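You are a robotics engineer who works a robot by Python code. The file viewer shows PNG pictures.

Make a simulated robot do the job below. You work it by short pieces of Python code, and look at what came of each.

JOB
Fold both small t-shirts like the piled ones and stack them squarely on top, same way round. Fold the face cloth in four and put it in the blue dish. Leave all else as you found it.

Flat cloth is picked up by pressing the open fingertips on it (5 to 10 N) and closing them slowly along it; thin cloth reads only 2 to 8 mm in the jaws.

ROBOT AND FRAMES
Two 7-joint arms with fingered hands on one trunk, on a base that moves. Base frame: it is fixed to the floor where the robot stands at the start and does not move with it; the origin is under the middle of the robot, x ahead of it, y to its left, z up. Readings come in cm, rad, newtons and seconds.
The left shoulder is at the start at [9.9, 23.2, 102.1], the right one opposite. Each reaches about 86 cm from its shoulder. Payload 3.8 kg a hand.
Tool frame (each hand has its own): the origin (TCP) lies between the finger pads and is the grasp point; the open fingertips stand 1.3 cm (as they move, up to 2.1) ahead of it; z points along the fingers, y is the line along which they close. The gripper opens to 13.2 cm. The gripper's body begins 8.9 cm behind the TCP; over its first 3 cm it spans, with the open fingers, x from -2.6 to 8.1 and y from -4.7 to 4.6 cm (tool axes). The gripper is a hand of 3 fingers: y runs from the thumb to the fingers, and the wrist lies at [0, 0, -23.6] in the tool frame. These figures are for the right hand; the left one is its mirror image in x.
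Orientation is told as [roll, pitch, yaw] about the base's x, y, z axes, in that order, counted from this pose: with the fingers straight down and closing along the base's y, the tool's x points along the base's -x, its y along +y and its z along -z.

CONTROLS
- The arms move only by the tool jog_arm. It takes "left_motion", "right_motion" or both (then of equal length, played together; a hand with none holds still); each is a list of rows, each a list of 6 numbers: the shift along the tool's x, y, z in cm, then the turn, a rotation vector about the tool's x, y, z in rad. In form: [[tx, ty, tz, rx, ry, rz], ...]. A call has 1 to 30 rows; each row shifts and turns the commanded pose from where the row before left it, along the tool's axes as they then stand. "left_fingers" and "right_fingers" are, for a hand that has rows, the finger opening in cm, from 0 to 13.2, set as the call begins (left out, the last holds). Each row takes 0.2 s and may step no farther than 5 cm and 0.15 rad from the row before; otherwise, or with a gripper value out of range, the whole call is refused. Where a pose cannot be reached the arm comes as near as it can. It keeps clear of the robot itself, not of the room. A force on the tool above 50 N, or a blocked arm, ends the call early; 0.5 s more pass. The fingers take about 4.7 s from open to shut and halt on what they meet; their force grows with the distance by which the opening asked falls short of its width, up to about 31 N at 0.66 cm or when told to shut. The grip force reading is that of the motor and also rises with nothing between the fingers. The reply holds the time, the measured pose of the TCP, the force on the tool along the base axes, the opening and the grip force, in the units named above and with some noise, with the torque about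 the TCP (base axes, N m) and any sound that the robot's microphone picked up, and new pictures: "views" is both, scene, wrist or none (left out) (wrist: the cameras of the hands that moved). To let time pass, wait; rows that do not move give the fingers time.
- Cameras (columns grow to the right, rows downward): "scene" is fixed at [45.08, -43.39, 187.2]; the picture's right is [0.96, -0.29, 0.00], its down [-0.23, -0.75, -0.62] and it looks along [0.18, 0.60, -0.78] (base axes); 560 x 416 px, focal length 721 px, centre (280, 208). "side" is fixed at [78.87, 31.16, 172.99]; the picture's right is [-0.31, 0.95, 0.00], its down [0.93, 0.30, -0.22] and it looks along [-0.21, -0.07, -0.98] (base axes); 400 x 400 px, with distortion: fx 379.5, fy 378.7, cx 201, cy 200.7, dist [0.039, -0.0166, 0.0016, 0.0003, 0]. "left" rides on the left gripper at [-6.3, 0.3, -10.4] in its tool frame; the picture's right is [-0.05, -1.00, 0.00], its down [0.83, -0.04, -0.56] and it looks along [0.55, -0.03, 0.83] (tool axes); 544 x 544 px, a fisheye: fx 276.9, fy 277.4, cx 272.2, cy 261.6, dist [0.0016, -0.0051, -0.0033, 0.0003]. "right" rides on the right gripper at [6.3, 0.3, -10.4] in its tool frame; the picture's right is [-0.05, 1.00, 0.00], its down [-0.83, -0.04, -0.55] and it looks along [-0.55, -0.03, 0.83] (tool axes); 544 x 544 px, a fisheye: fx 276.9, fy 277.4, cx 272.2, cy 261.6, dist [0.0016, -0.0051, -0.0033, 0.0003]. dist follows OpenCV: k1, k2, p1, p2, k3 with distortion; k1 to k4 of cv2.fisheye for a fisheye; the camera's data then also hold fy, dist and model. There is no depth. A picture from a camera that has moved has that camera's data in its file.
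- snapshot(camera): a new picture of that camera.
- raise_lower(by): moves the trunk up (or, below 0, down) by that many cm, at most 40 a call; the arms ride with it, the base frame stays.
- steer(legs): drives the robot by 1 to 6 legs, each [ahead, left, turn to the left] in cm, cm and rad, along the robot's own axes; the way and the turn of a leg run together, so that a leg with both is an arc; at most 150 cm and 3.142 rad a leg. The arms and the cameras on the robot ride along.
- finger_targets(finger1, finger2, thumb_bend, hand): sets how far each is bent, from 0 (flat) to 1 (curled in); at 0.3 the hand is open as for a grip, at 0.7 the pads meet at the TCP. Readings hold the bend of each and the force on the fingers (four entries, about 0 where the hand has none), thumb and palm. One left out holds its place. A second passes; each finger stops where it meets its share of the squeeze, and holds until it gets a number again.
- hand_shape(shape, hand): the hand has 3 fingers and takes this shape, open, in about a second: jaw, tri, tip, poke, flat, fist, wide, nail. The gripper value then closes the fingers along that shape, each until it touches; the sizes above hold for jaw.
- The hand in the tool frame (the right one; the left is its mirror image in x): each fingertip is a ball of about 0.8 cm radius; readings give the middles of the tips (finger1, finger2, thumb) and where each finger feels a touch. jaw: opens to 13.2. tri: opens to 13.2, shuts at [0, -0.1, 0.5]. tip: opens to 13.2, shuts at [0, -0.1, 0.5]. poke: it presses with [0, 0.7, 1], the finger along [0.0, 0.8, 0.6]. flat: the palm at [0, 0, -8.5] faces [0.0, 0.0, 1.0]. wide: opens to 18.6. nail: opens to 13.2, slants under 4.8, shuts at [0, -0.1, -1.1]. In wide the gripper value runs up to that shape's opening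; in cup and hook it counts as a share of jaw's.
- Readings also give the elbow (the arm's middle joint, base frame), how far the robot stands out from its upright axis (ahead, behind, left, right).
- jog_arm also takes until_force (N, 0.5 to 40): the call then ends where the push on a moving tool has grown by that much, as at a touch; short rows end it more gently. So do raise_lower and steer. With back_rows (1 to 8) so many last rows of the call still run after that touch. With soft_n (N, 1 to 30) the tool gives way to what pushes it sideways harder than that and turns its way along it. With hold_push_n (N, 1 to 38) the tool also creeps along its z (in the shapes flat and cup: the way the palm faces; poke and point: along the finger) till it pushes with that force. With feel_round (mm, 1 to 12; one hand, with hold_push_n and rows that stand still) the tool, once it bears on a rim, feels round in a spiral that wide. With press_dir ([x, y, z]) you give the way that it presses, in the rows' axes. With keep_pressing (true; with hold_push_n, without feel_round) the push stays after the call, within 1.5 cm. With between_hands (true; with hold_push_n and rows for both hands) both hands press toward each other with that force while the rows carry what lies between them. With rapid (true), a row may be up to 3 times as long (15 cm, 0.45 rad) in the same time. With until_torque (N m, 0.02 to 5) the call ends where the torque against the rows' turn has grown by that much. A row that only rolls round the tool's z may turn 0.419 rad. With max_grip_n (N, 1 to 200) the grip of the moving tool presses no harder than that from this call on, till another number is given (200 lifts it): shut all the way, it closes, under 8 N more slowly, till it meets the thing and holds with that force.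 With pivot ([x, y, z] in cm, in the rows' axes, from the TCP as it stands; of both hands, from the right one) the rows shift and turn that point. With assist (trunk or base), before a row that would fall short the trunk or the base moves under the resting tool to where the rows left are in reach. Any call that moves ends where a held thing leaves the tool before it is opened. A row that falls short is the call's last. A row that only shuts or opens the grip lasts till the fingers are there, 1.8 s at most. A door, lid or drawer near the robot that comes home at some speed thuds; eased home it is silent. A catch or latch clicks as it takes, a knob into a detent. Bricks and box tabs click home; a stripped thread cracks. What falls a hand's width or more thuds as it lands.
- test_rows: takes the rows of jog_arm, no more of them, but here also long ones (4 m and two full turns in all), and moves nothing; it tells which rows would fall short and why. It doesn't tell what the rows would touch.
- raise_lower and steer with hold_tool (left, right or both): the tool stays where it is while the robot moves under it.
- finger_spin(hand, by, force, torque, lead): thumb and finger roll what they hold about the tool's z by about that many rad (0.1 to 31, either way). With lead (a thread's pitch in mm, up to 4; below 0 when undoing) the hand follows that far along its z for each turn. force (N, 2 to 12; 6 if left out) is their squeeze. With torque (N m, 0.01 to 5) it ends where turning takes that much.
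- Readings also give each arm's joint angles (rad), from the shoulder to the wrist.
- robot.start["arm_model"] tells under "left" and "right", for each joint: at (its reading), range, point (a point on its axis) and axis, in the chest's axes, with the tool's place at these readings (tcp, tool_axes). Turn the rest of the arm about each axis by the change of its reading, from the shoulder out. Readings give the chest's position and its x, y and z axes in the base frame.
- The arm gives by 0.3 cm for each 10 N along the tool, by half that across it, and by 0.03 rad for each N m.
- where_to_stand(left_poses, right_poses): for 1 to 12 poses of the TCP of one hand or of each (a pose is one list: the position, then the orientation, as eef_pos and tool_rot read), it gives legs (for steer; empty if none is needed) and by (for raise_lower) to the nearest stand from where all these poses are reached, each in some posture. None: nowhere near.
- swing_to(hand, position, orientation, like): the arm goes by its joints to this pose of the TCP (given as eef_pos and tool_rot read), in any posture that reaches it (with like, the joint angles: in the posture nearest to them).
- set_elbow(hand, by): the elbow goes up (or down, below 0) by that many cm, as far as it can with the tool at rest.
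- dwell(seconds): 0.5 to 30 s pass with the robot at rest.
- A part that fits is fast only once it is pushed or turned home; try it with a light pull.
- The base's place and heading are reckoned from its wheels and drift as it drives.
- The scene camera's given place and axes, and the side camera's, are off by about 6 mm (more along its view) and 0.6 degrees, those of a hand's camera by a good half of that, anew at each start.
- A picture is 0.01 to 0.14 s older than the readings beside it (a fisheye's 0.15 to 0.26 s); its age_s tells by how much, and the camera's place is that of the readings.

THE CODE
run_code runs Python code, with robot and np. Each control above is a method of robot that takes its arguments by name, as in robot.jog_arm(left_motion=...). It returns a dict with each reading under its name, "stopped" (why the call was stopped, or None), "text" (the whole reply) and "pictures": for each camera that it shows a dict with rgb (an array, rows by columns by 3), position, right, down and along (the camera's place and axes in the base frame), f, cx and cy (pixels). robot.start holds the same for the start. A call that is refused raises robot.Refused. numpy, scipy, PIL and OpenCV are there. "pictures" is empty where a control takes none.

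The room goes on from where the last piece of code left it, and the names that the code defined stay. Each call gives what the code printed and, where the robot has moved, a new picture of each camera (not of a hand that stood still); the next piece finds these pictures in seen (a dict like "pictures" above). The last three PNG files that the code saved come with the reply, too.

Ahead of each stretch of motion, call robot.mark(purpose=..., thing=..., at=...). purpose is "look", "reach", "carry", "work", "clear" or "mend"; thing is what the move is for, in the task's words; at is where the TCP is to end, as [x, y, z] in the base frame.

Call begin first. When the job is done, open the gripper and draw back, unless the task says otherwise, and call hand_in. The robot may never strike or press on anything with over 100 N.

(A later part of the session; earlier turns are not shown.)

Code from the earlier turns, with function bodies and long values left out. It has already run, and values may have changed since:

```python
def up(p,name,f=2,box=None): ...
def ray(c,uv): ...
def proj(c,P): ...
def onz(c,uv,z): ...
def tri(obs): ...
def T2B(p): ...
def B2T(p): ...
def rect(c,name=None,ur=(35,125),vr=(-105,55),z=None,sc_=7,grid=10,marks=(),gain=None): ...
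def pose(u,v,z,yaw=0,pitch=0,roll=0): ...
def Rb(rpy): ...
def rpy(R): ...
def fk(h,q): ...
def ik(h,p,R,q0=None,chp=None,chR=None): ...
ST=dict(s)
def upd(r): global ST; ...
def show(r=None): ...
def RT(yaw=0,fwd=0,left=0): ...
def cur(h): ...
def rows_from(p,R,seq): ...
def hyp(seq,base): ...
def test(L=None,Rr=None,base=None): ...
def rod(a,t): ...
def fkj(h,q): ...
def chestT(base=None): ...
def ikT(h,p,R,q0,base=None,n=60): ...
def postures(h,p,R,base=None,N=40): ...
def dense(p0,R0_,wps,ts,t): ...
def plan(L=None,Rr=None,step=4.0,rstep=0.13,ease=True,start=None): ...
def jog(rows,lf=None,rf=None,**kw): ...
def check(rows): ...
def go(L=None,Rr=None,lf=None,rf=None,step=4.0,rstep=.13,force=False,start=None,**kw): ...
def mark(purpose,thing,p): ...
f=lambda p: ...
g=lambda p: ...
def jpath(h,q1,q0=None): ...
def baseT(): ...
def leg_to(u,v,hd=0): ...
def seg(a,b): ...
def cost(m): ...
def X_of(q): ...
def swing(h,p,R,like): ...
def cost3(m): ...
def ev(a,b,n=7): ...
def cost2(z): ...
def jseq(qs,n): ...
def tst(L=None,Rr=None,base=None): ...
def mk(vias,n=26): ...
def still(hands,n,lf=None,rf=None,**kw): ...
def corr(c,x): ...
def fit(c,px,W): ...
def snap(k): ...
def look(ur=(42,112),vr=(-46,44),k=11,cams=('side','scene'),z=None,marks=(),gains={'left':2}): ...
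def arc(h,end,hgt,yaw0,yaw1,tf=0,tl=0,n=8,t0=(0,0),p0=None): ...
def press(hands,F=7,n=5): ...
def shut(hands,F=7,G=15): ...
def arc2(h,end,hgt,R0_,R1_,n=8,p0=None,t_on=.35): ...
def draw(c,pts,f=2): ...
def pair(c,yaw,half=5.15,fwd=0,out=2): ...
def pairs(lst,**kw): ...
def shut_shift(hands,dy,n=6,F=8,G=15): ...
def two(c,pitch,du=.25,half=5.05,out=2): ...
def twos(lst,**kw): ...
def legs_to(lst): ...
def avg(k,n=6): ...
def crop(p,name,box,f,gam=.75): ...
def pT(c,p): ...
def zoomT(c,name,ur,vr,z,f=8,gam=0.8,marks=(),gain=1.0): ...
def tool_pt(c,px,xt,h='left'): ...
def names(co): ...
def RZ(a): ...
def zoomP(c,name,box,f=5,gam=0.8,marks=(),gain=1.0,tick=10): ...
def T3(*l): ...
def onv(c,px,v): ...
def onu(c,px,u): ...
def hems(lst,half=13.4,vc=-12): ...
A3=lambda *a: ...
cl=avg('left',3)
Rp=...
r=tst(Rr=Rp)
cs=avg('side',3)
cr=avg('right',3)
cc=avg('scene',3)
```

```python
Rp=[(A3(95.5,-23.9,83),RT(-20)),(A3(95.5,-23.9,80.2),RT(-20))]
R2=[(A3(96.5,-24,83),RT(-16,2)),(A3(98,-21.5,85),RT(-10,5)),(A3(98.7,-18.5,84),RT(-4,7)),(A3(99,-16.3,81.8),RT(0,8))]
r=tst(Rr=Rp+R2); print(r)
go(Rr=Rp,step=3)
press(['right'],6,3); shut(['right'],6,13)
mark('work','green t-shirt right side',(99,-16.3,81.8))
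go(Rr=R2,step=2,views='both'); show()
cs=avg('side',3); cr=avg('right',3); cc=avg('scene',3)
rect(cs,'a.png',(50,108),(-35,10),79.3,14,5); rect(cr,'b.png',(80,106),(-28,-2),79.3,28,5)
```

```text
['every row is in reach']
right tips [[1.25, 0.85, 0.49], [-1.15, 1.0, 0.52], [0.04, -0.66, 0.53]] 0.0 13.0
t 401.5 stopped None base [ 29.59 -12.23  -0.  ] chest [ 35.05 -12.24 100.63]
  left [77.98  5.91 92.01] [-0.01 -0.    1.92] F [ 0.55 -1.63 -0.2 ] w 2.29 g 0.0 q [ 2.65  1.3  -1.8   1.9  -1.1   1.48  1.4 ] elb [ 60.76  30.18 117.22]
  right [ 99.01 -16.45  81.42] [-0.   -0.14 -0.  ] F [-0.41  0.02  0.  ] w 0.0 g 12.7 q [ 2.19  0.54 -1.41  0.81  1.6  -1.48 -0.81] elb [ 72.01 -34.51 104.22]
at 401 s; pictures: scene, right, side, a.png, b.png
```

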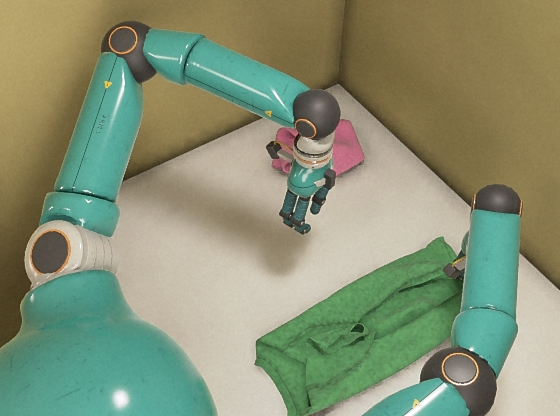

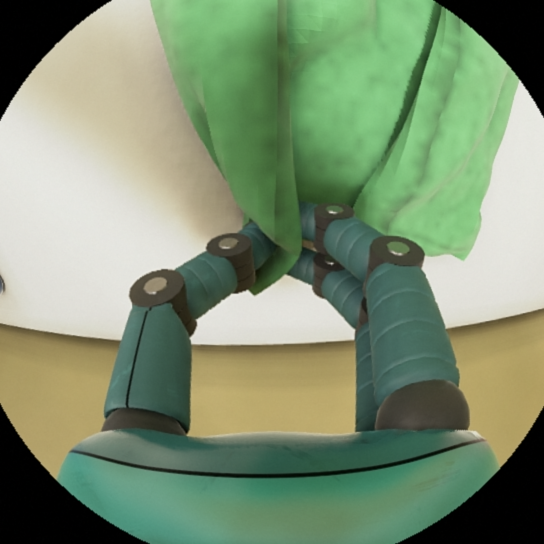

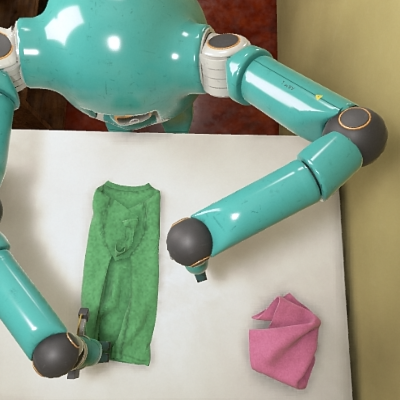

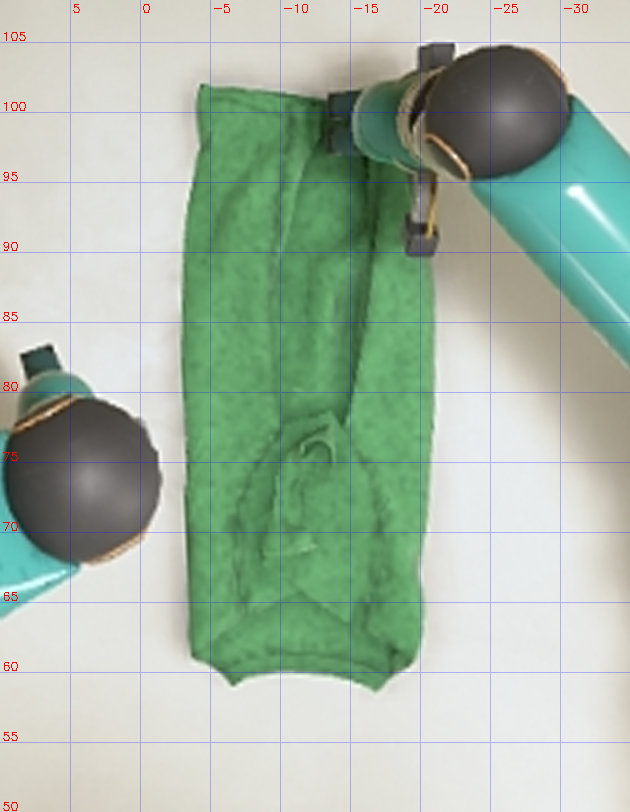

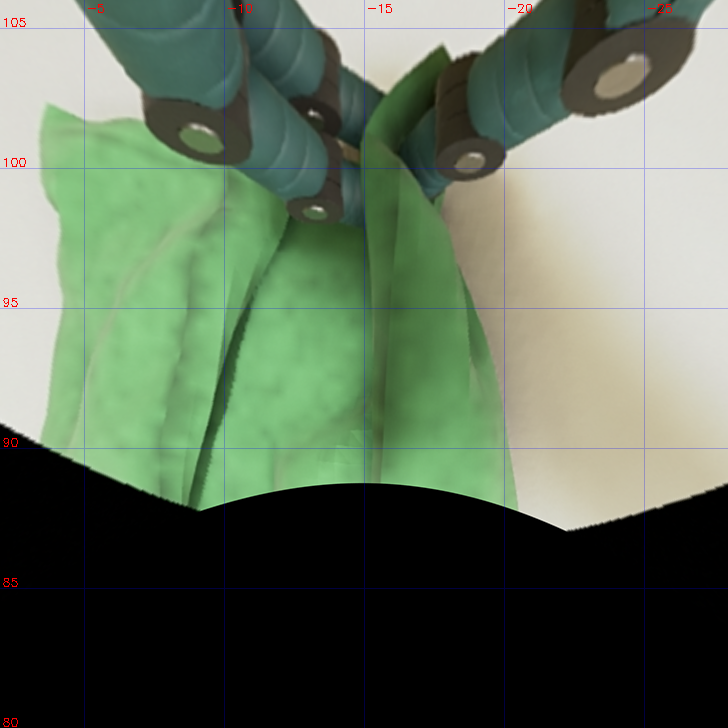

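```python
Rp=[(A3(98.6,-17.4,81.8),RT(0,8,-35))]
R2=[(A3(101,-16.6,81.9),RT(0,14,-35)),(A3(104,-16.0,82.3),RT(0,22,-33)),(A3(104.3,-16.0,87),RT(0,24,-25))]
r=tst(Rr=Rp+R2); print(r)
if all('every row' in x for x in r):
    go(Rr=Rp,step=1.5,rstep=0.12,views='both'); show()
cs=avg('side',3); cr=avg('right',3); cc=avg('scene',3)
rect(cs,'a.png',(50,108),(-35,10),79.3,14,5); rect(cr,'b.png',(80,106),(-28,-2),79.3,28,5)
```

```text
['right hand would fall short: row 1, 2, 3, 4 (row 1: the arm is stretched; short by 0.3 cm and 0.192 rad; the last pose is in reach with the trunk moved by -5.0 cm; with assist the robot look']
at 401 s; pictures: scene, side, a.png, b.png
```

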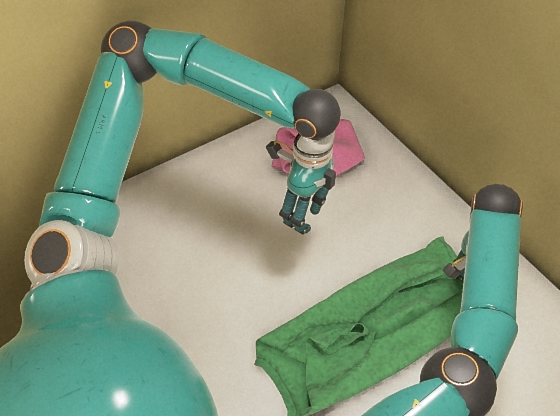

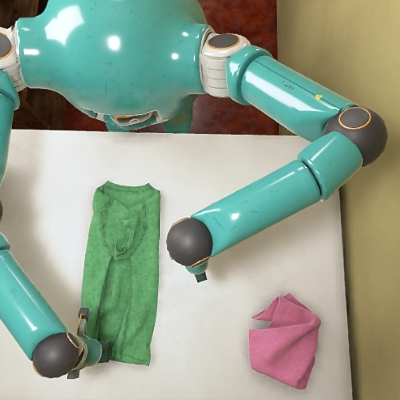

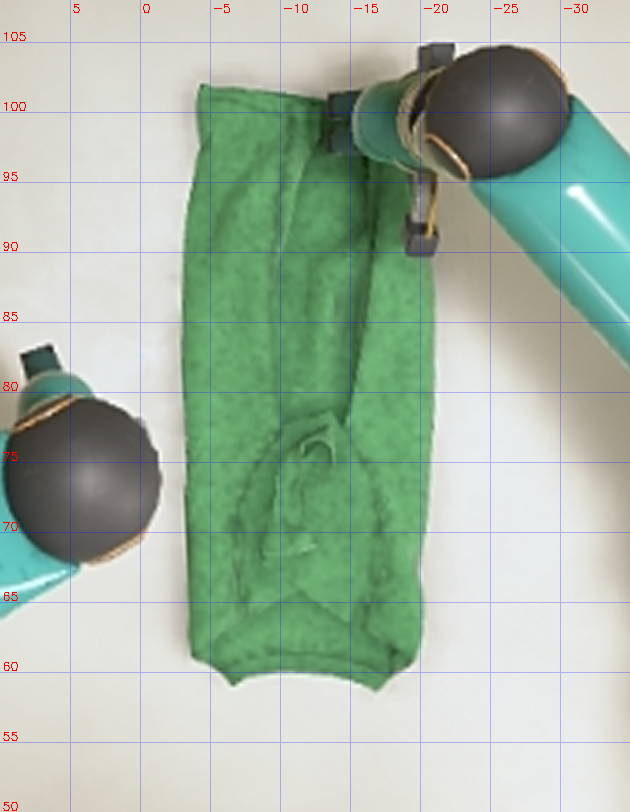

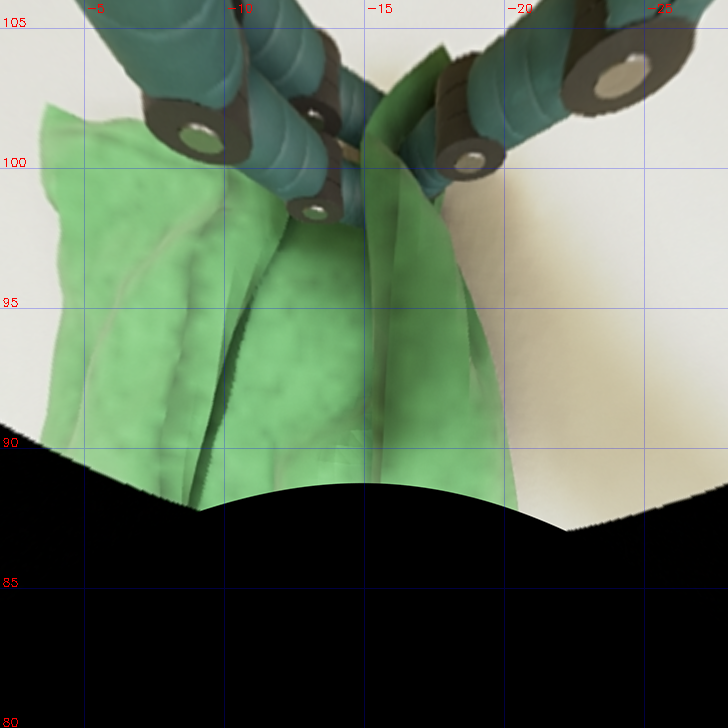

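```python
Rp=[(A3(98.8,-18.4,81.2),RT(0,8,0))]
R2=[(A3(98.8,-15,82.1),RT(0,8,6)),(A3(98.8,-9.5,82.3),RT(0,10,14)),(A3(97,-9.5,87),RT(0,8,12))]
r=tst(Rr=Rp+R2); print(r)
if all('every row' in x for x in r):
    go(Rr=Rp,step=1.2)
    mark('clear','green t-shirt right side',(97,-9.5,87))
    still(['right'],1,rf=2.6)
    go(Rr=R2,step=2.0)
    mark('reach','green t-shirt shoulders',(68,-12,81))
    Lp=[(A3(73,2,90),RT(100)),(A3(69,-5.5,88),RT(90))]
    Rp=[(A3(84,-16,90),RT(45)),(A3(69,-18,88),RT(90))]
    go(L=Lp,Rr=Rp,lf=2.4,rf=2.4,views='both'); show()
cs=avg('side',3); cr=avg('right',3); cc=avg('scene',3); cl=avg('left',3)
rect(cs,'a.png',(50,108),(-35,10),79.3,14,5); rect(cl,'b.png',(55,90),(-28,4),79.8,22,5,gain=0.8)
```

```text
['every row is in reach']
t 409.1 stopped None base [ 29.59 -12.22  -0.  ] chest [ 35.05 -12.23 100.71]
  left [69.02 -5.47 88.07] [-0.    0.    1.57] F [ 0.24 -1.64  0.2 ] w 2.29 g 0.1 q [ 2.65  1.05 -1.73  2.14 -1.11  1.29  1.51] elb [ 64.54  23.32 118.59]
  right [ 69.03 -18.06  88.1 ] [0.   0.   1.57] F [ 0.03  0.1  -0.2 ] w 2.34 g 0.0 q [ 2.22  0.98 -1.2   2.12  1.86 -1.64 -1.48] elb [ 68.87 -47.75 108.79]
at 409 s; pictures: scene, right, left, side, a.png, b.png
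```

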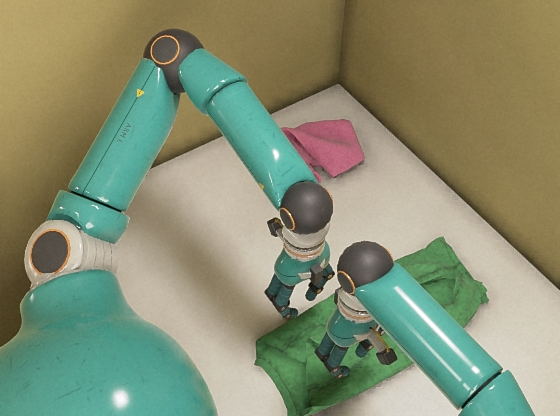

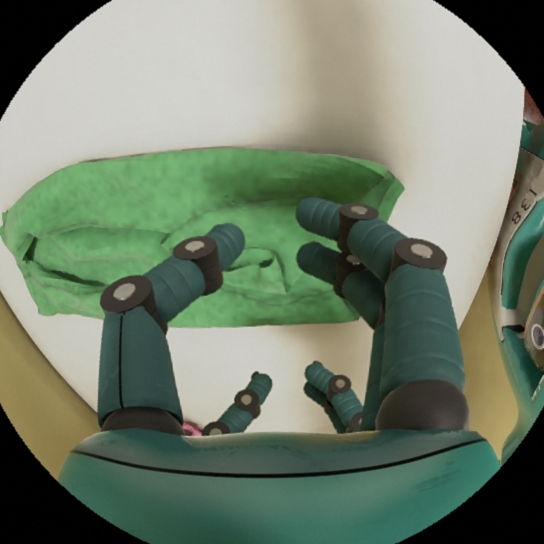

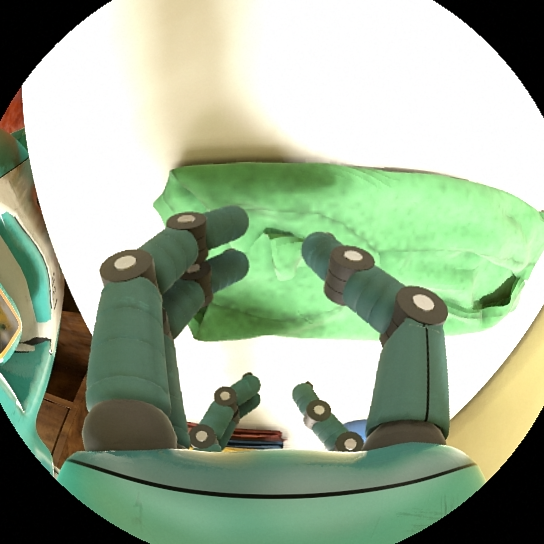

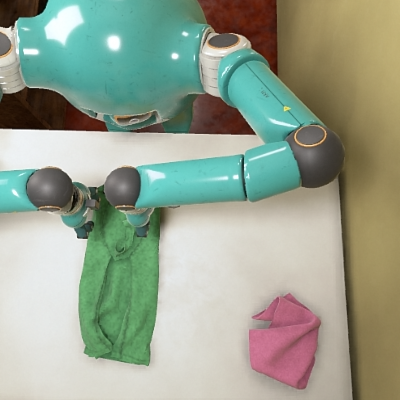

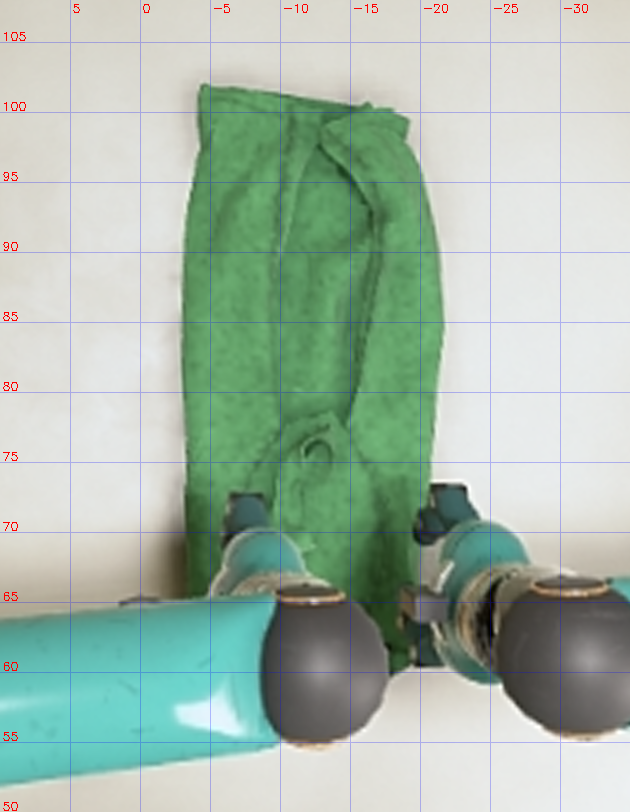

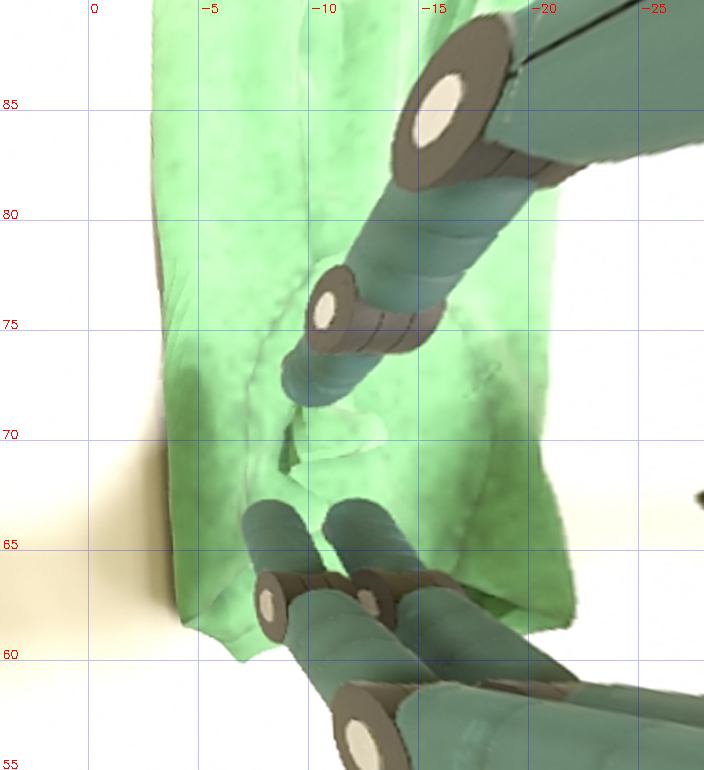

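```python
zoomP(cr,'a.png',(0,130,300,340),f=3.5,gam=0.9,tick=20)
zoomP(cl,'b.png',(250,150,544,350),f=3.5,gam=1.7,tick=20)
zoomP(cs,'c.png',(70,225,170,375),f=6,gam=0.9)
```

```text
at 409 s; pictures: a.png, b.png, c.png
```

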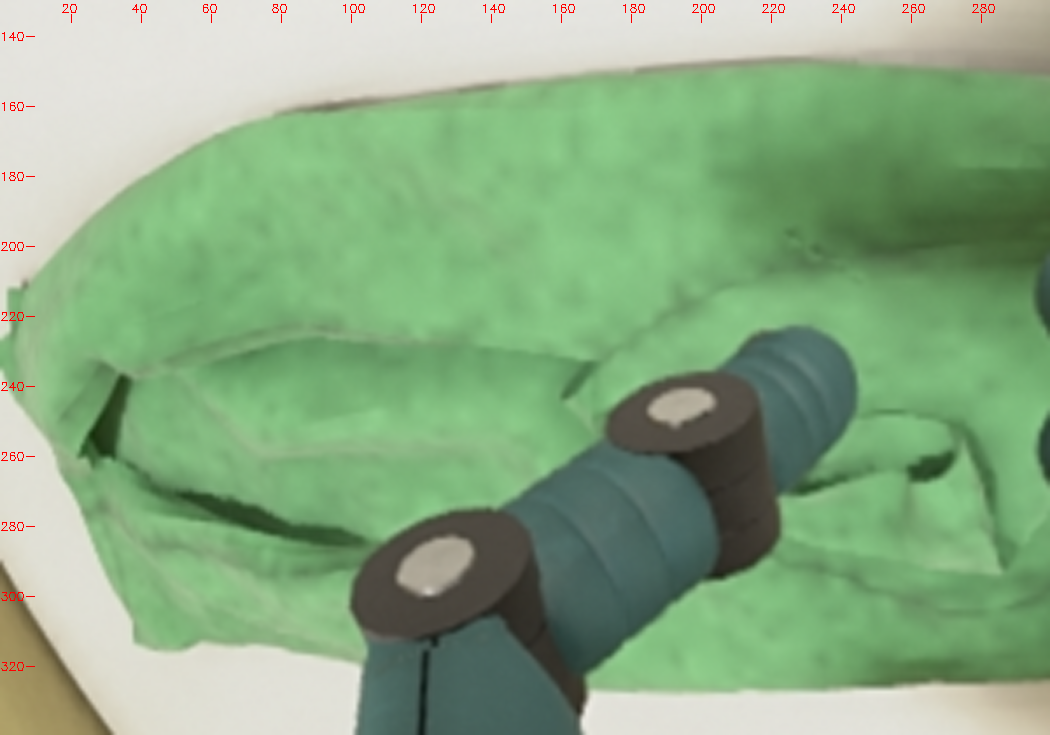

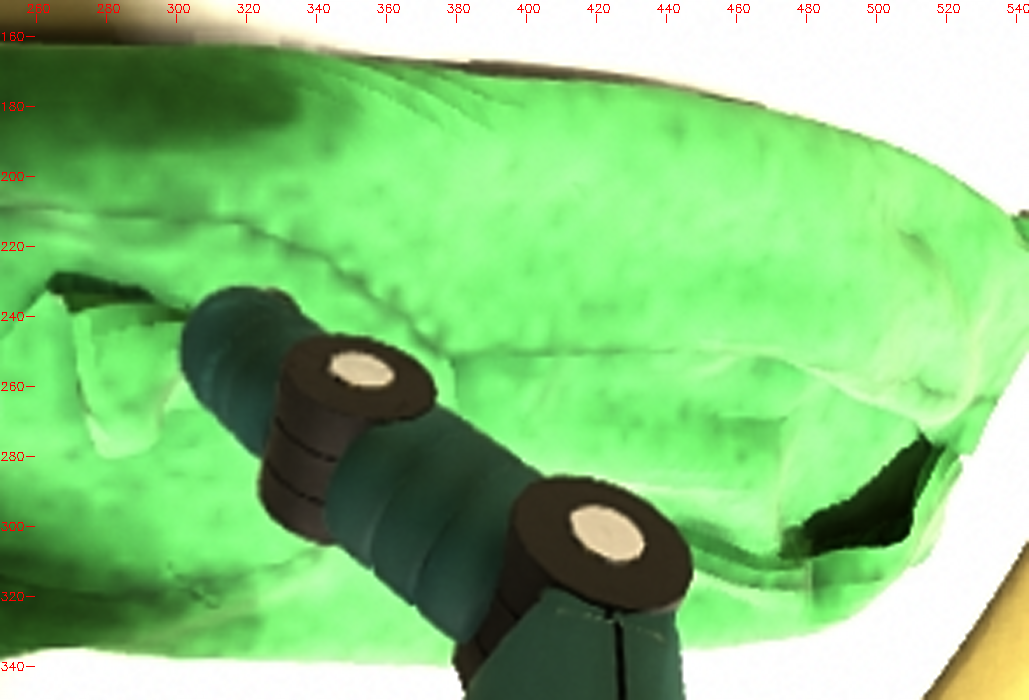

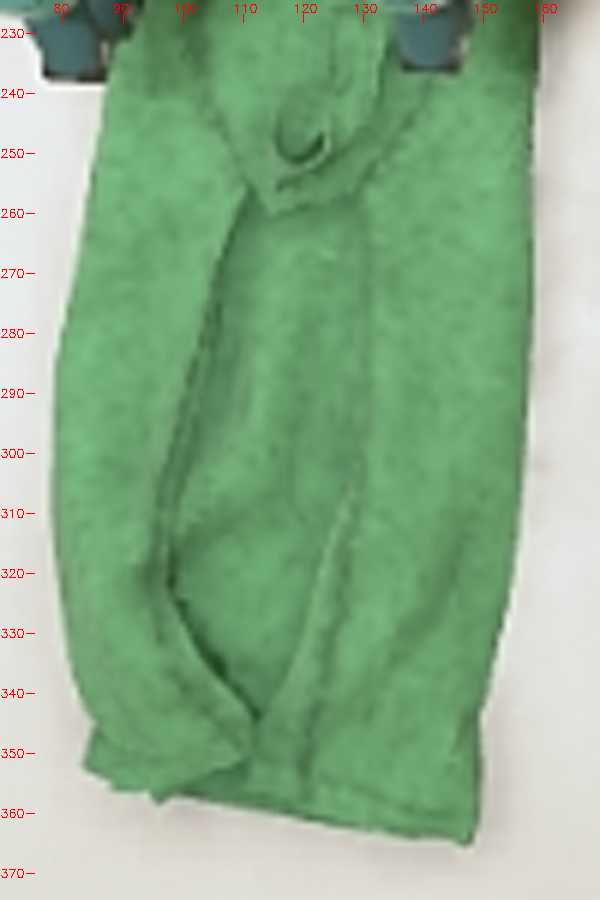

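```python
mark('work','green t-shirt',(50,-11.7,80.3))
go(L=[(A3(68.8,-6.1,83),RT(90)),(A3(68.8,-6.1,80.6),RT(90))],Rr=[(A3(68.6,-17.3,83),RT(90)),(A3(68.6,-17.3,80.6),RT(90))],step=3)
press(['left','right'],5,3); show()
upd(robot.steer(legs=legs_to([(11.8,-12.2,0)]))); show()
cs=avg('side',3); cr=avg('right',3); cc=avg('scene',3); cl=avg('left',3)
rect(cs,'a.png',(35,92),(-35,10),79.3,14,5); rect(cl,'b.png',(35,70),(-28,4),79.0,22,5,gain=0.8)
```

```text
t 413.4 stopped None base [ 29.54 -12.22  -0.  ] chest [ 35.   -12.22 100.73]
  left [68.81 -6.11 79.92] [0.   0.   1.57] F [ 0.28 -0.81  5.3 ] w 2.43 g 0.1 q [ 2.51  0.97 -1.81  2.19 -1.32  1.15  1.62] elb [ 67.38  21.62 114.89]
  right [ 68.55 -17.22  79.94] [-0.   -0.    1.57] F [-0.45  0.24  5.3 ] w 1.74 g 1.0 q [ 2.09  0.93 -1.31  2.17  1.66 -1.53 -1.43] elb [ 69.87 -47.2  104.39]
t 415.5 stopped None base [ 11.8  -12.28   0.  ] chest [ 17.26 -12.27 100.71]
  left [50.97 -6.08 79.93] [0.   0.   1.57] F [-1.12 -1.65  4.9 ] w 2.5 g 0.0 q [ 2.51  0.97 -1.81  2.19 -1.31  1.15  1.62] elb [ 49.53  21.66 114.9 ]
  right [ 50.84 -17.14  79.99] [-0.01 -0.    1.57] F [ 0.2  -0.37  6.1 ] w 1.58 g 0.1 q [ 2.09  0.93 -1.31  2.17  1.66 -1.53 -1.43] elb [ 52.14 -47.12 104.4 ]
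at 416 s; pictures: scene, right, left, side, a.png, b.png
```

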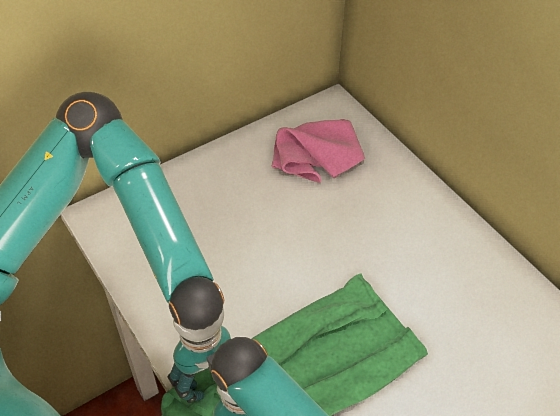

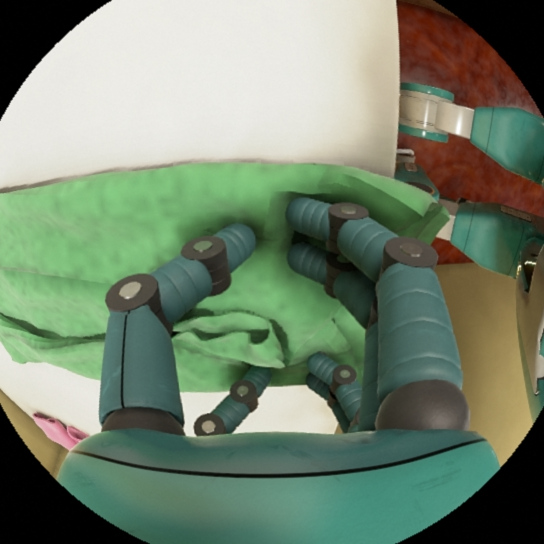

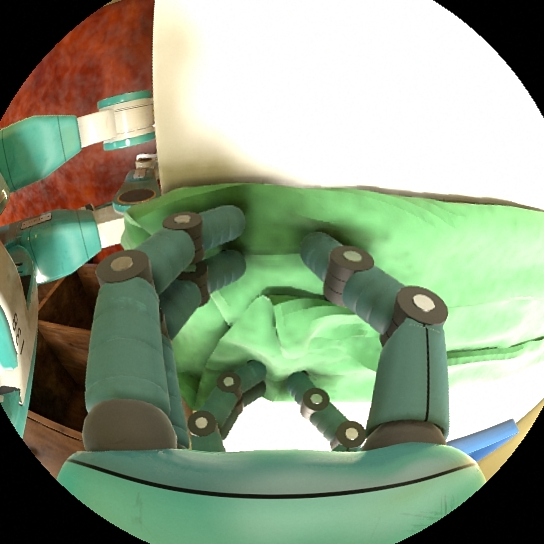

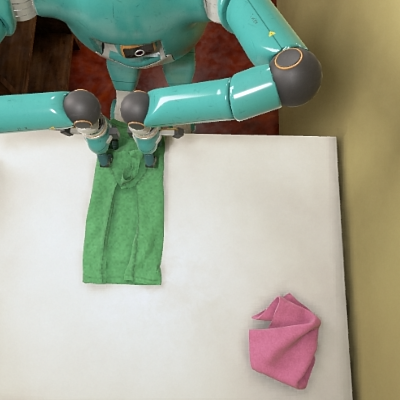

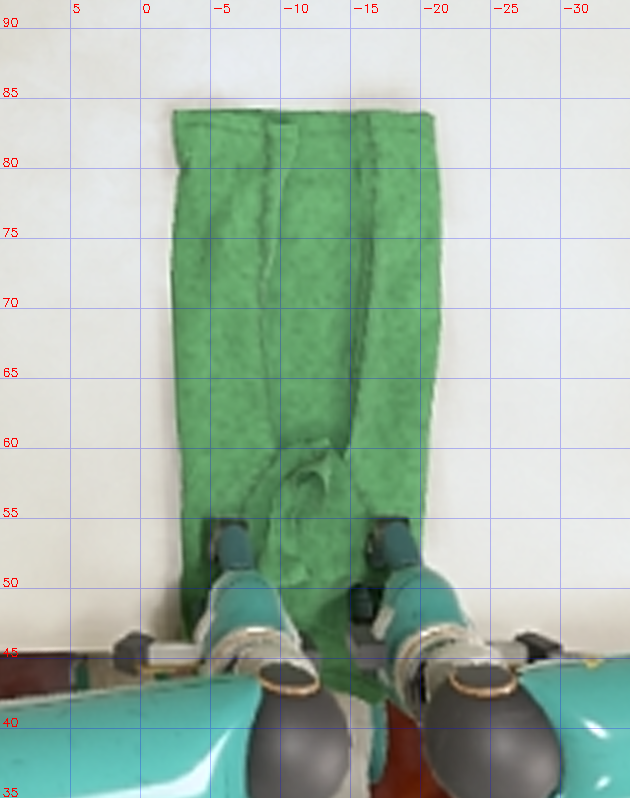

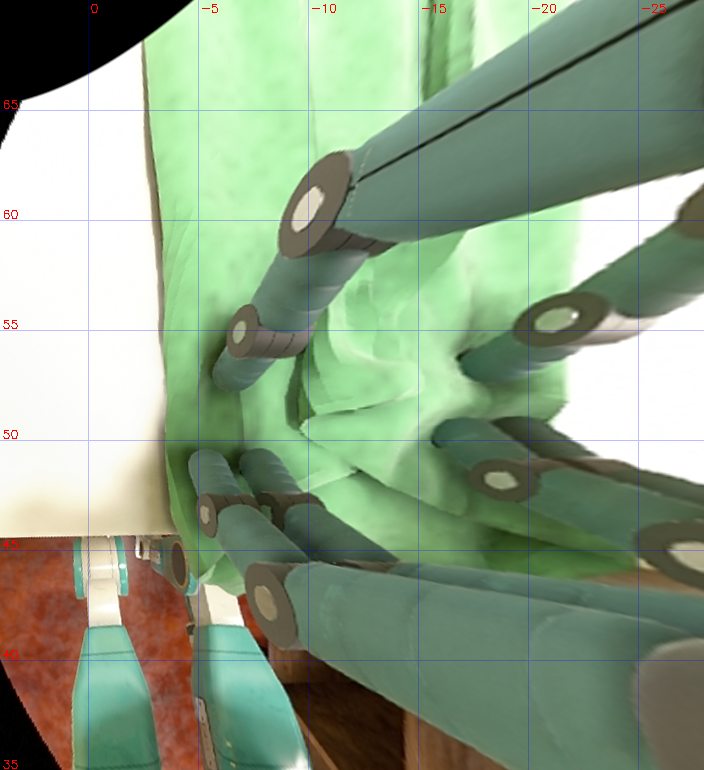

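```python
mark('work','green t-shirt sides',(73.5,-11.7,80.6))
go(L=[(A3(51.5,-6.0,84),RT(90))],Rr=[(A3(51.4,-17.3,84),RT(90))],step=4.2)
go(L=[(A3(62,-4.8,86),RT(90)),(A3(73.8,-3.9,84),RT(90))],Rr=[(A3(62,-18.5,86),RT(90)),(A3(73.5,-19.8,84),RT(90))],lf=10,rf=10,step=2.2,views='wrist'); show()
print(ST['left_fingertips'],ST['right_fingertips'])
cs=avg('side',3); cr=avg('right',3); cl=avg('left',3)
rect(cl,'a.png',(55,90),(-28,4),79.5,22,5,gain=0.8); rect(cr,'b.png',(55,90),(-28,4),79.5,22,5)
```

```text
t 419.1 stopped None base [ 11.82 -12.25   0.  ] chest [ 17.28 -12.24 100.73]
  left [73.81 -3.97 83.97] [-0.   -0.01  1.56] F [ 0.31 -1.76 -0.3 ] w 9.7 g 0.1 q [ 2.38  0.78 -1.74  1.21 -1.17  1.42  0.85] elb [ 52.48  16.57 110.9 ]
  right [ 73.51 -19.81  83.93] [-0.    0.01  1.57] F [-0.19  0.06 -0.4 ] w 9.94 g 0.0 q [ 2.14  0.76 -1.29  1.22  1.65 -1.66 -2.2 ] elb [ 53.61 -41.92 104.79]
[[-1.21, 5.74, 0.51], [1.16, 5.79, 0.52], [-0.02, -5.9, 0.38]] [[1.23, 5.81, 0.7], [-1.15, 5.78, 0.63], [-0.02, -5.88, 0.36]]
at 419 s; pictures: scene, right, left, side, a.png, b.png
```

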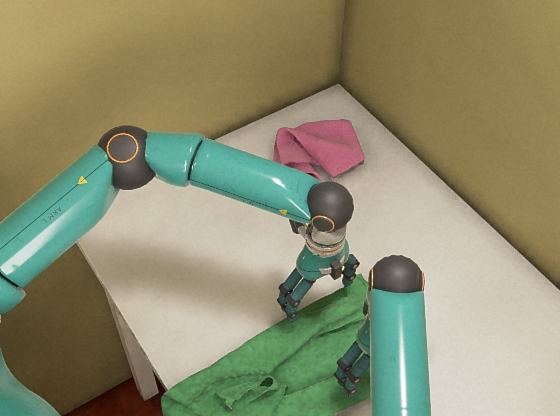

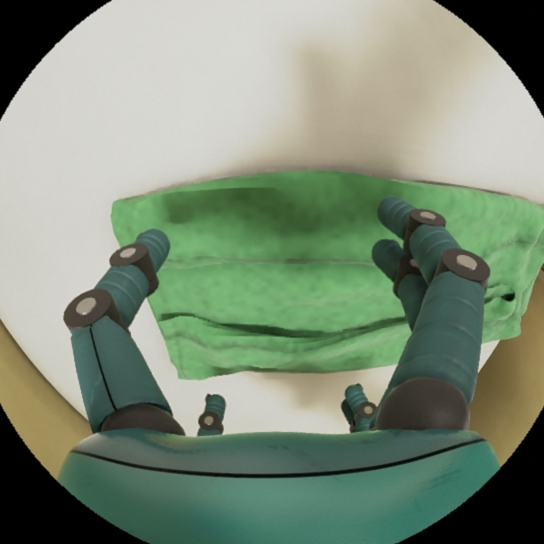

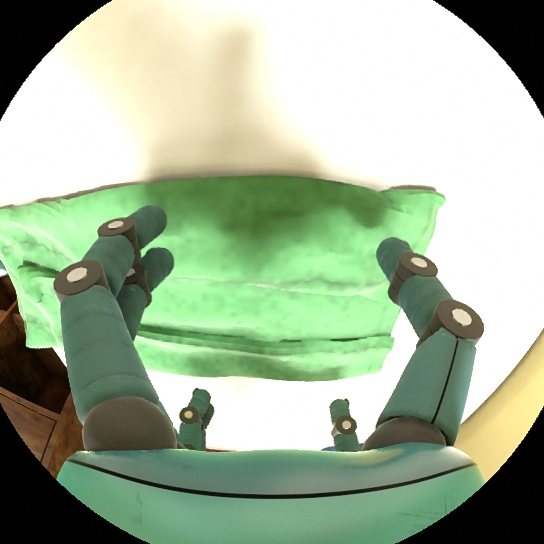

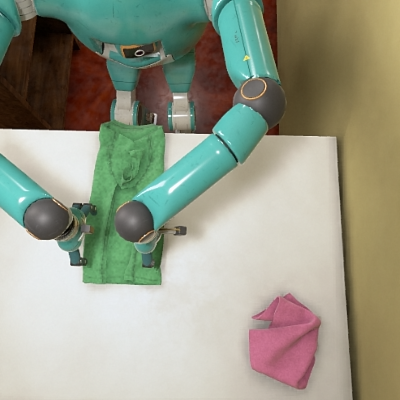

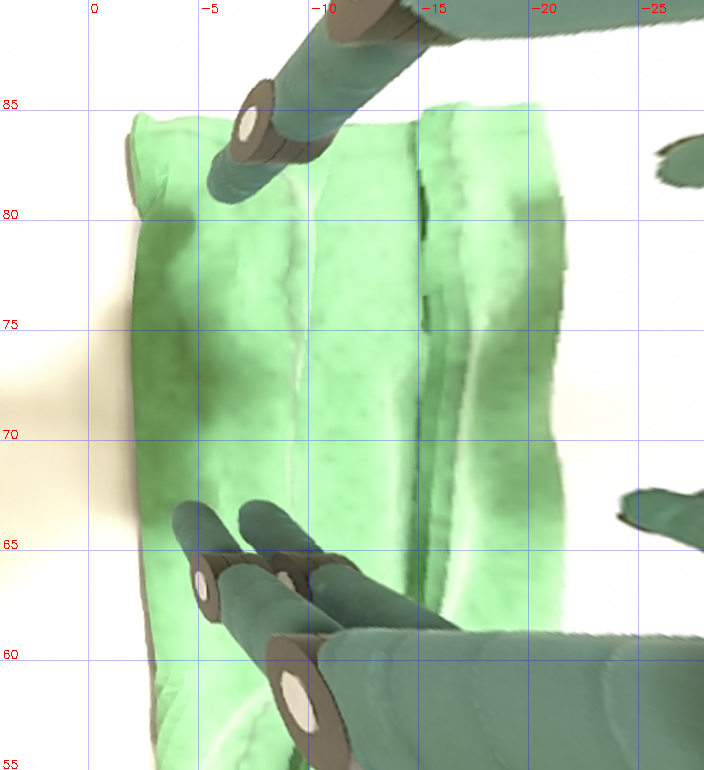

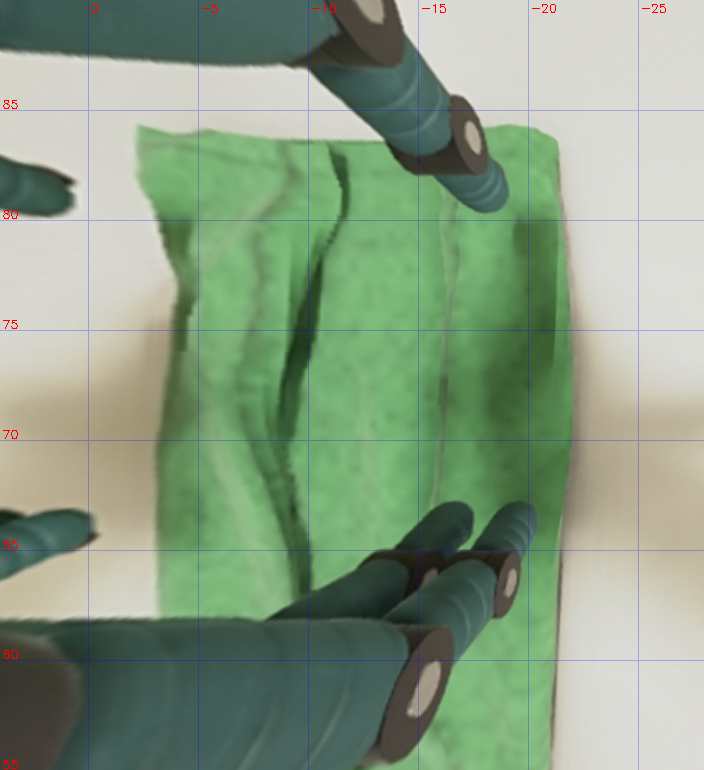

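```python
Lp=[(A3(73.8,-3.9,80.3),RT(90,0,-3)),(A3(73.8,-7.6,80.35),RT(90,0,-8))]
Rp=[(A3(73.5,-19.9,80.35),RT(90,0,3)),(A3(73.5,-15.9,80.4),RT(90,0,8))]
r=tst(L=Lp,Rr=Rp); print(r)
go(L=Lp,Rr=Rp,step=1.2,views='both'); show()
cs=avg('side',3); cr=avg('right',3); cl=avg('left',3)
rect(cl,'a.png',(55,90),(-28,4),79.0,22,5,gain=0.8); rect(cr,'b.png',(55,90),(-28,4),79.0,22,5)
```

```text
['every row is in reach']
t 421.0 stopped None base [ 11.77 -12.28   0.  ] chest [ 17.23 -12.27 101.  ]
  left [73.81 -7.61 80.4 ] [0.   0.14 1.57] F [-0.06 -1.24 -0.1 ] w 9.7 g 0.0 q [ 2.29  0.76 -1.69  1.22 -1.16  1.28  0.87] elb [ 53.14  16.63 108.39]
  right [ 73.51 -15.88  80.39] [ 0.   -0.14  1.58] F [-0.06 -0.19  0.  ] w 9.94 g 0.1 q [ 2.05  0.73 -1.25  1.22  1.66 -1.51 -2.2 ] elb [ 53.83 -41.55 102.21]
at 421 s; pictures: scene, right, left, side, a.png, b.png
```

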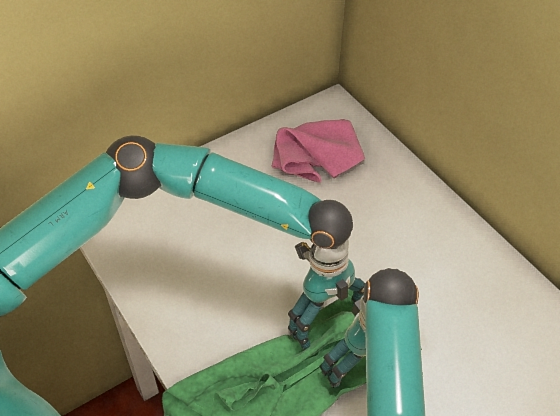

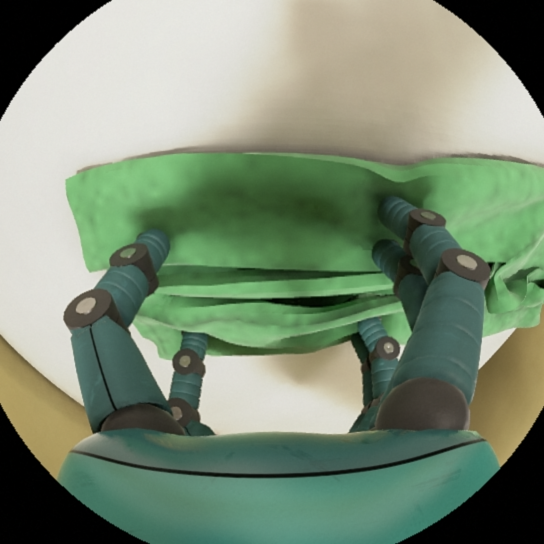

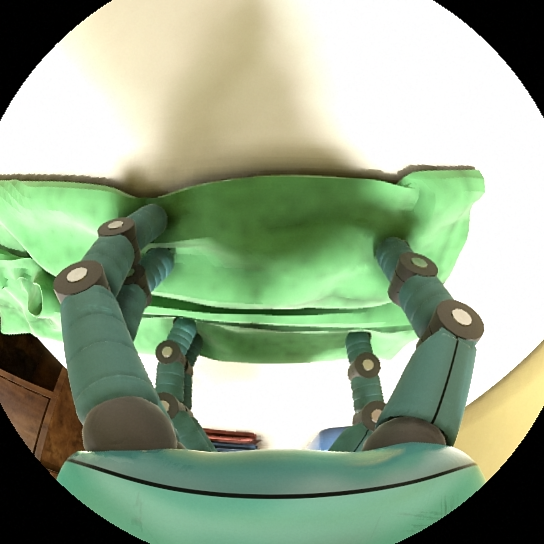

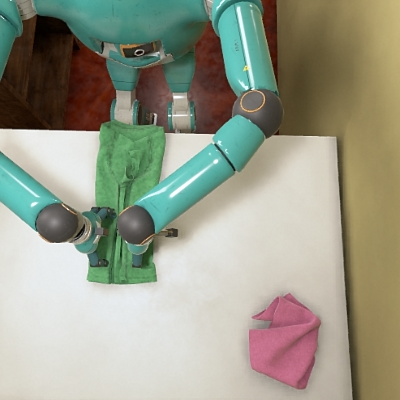

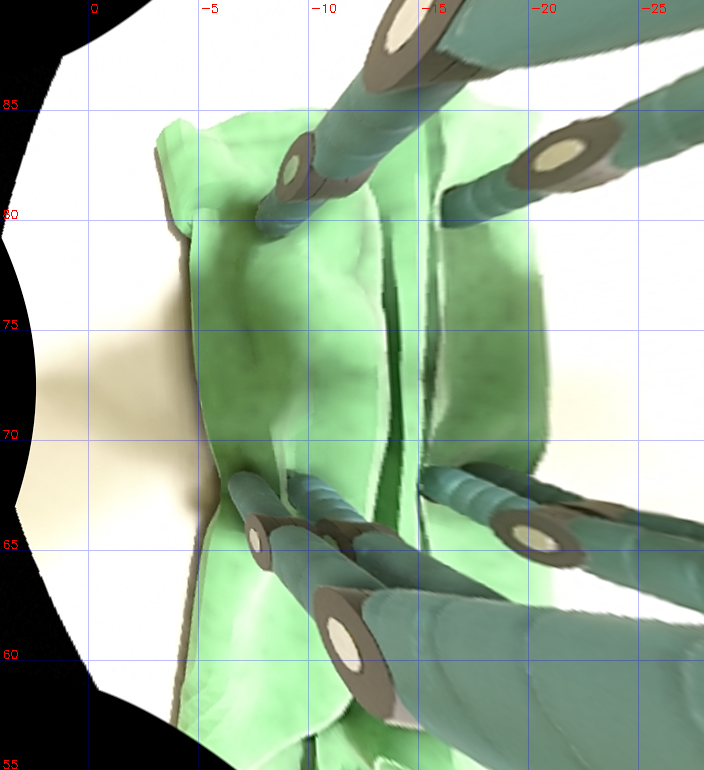

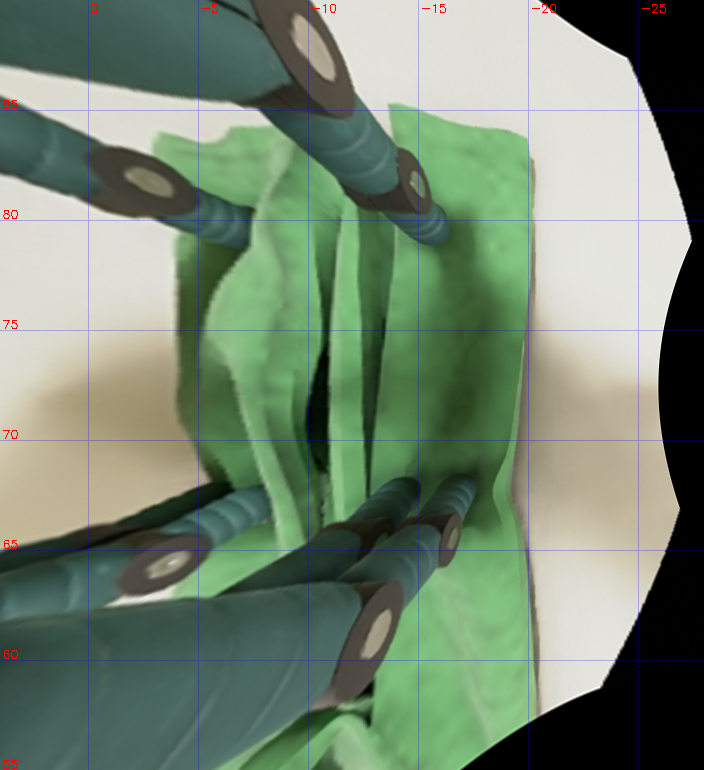

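```python
mark('reach','green t-shirt hem',(81.5,-11.7,80.3))
Lp=[(A3(74,-7.0,84),RT(90,0,-5)),(A3(80.5,-6.3,86),RT(90,3))]
Rp=[(A3(73.7,-16.4,84),RT(90,0,5)),(A3(80.3,-17.0,86),RT(90,3))]
go(L=Lp[:1],Rr=Rp[:1],step=2)
go(L=Lp[1:],Rr=Rp[1:],lf=3.6,rf=3.6,step=0.8,views='both'); show()
cs=avg('side',3); cr=avg('right',3); cl=avg('left',3); cc=avg('scene',3)
rect(cl,'a.png',(55,90),(-28,4),79.0,22,5,gain=0.8); rect(cr,'b.png',(55,90),(-28,4),79.0,22,5);rect(cs,'c.png',(35,92),(-35,10),79.3,14,5)
```

```text
t 424.2 stopped None base [ 11.78 -12.28   0.  ] chest [ 17.24 -12.27 101.  ]
  left [80.45 -6.33 86.04] [-0.05 -0.    1.57] F [ 0.16 -1.2  -0.6 ] w 3.47 g 0.0 q [ 2.35  0.52 -1.7   0.67 -1.19  1.52  0.61] elb [ 53.42   8.58 108.8 ]
  right [ 80.25 -16.97  86.03] [-0.05  0.    1.57] F [-0.19  0.06 -0.1 ] w 3.65 g 0.0 q [ 2.23  0.49 -1.29  0.66  1.58 -1.66 -2.48] elb [ 53.97 -32.72 105.79]
at 424 s; pictures: scene, right, left, side, a.png, b.png, c.png
```

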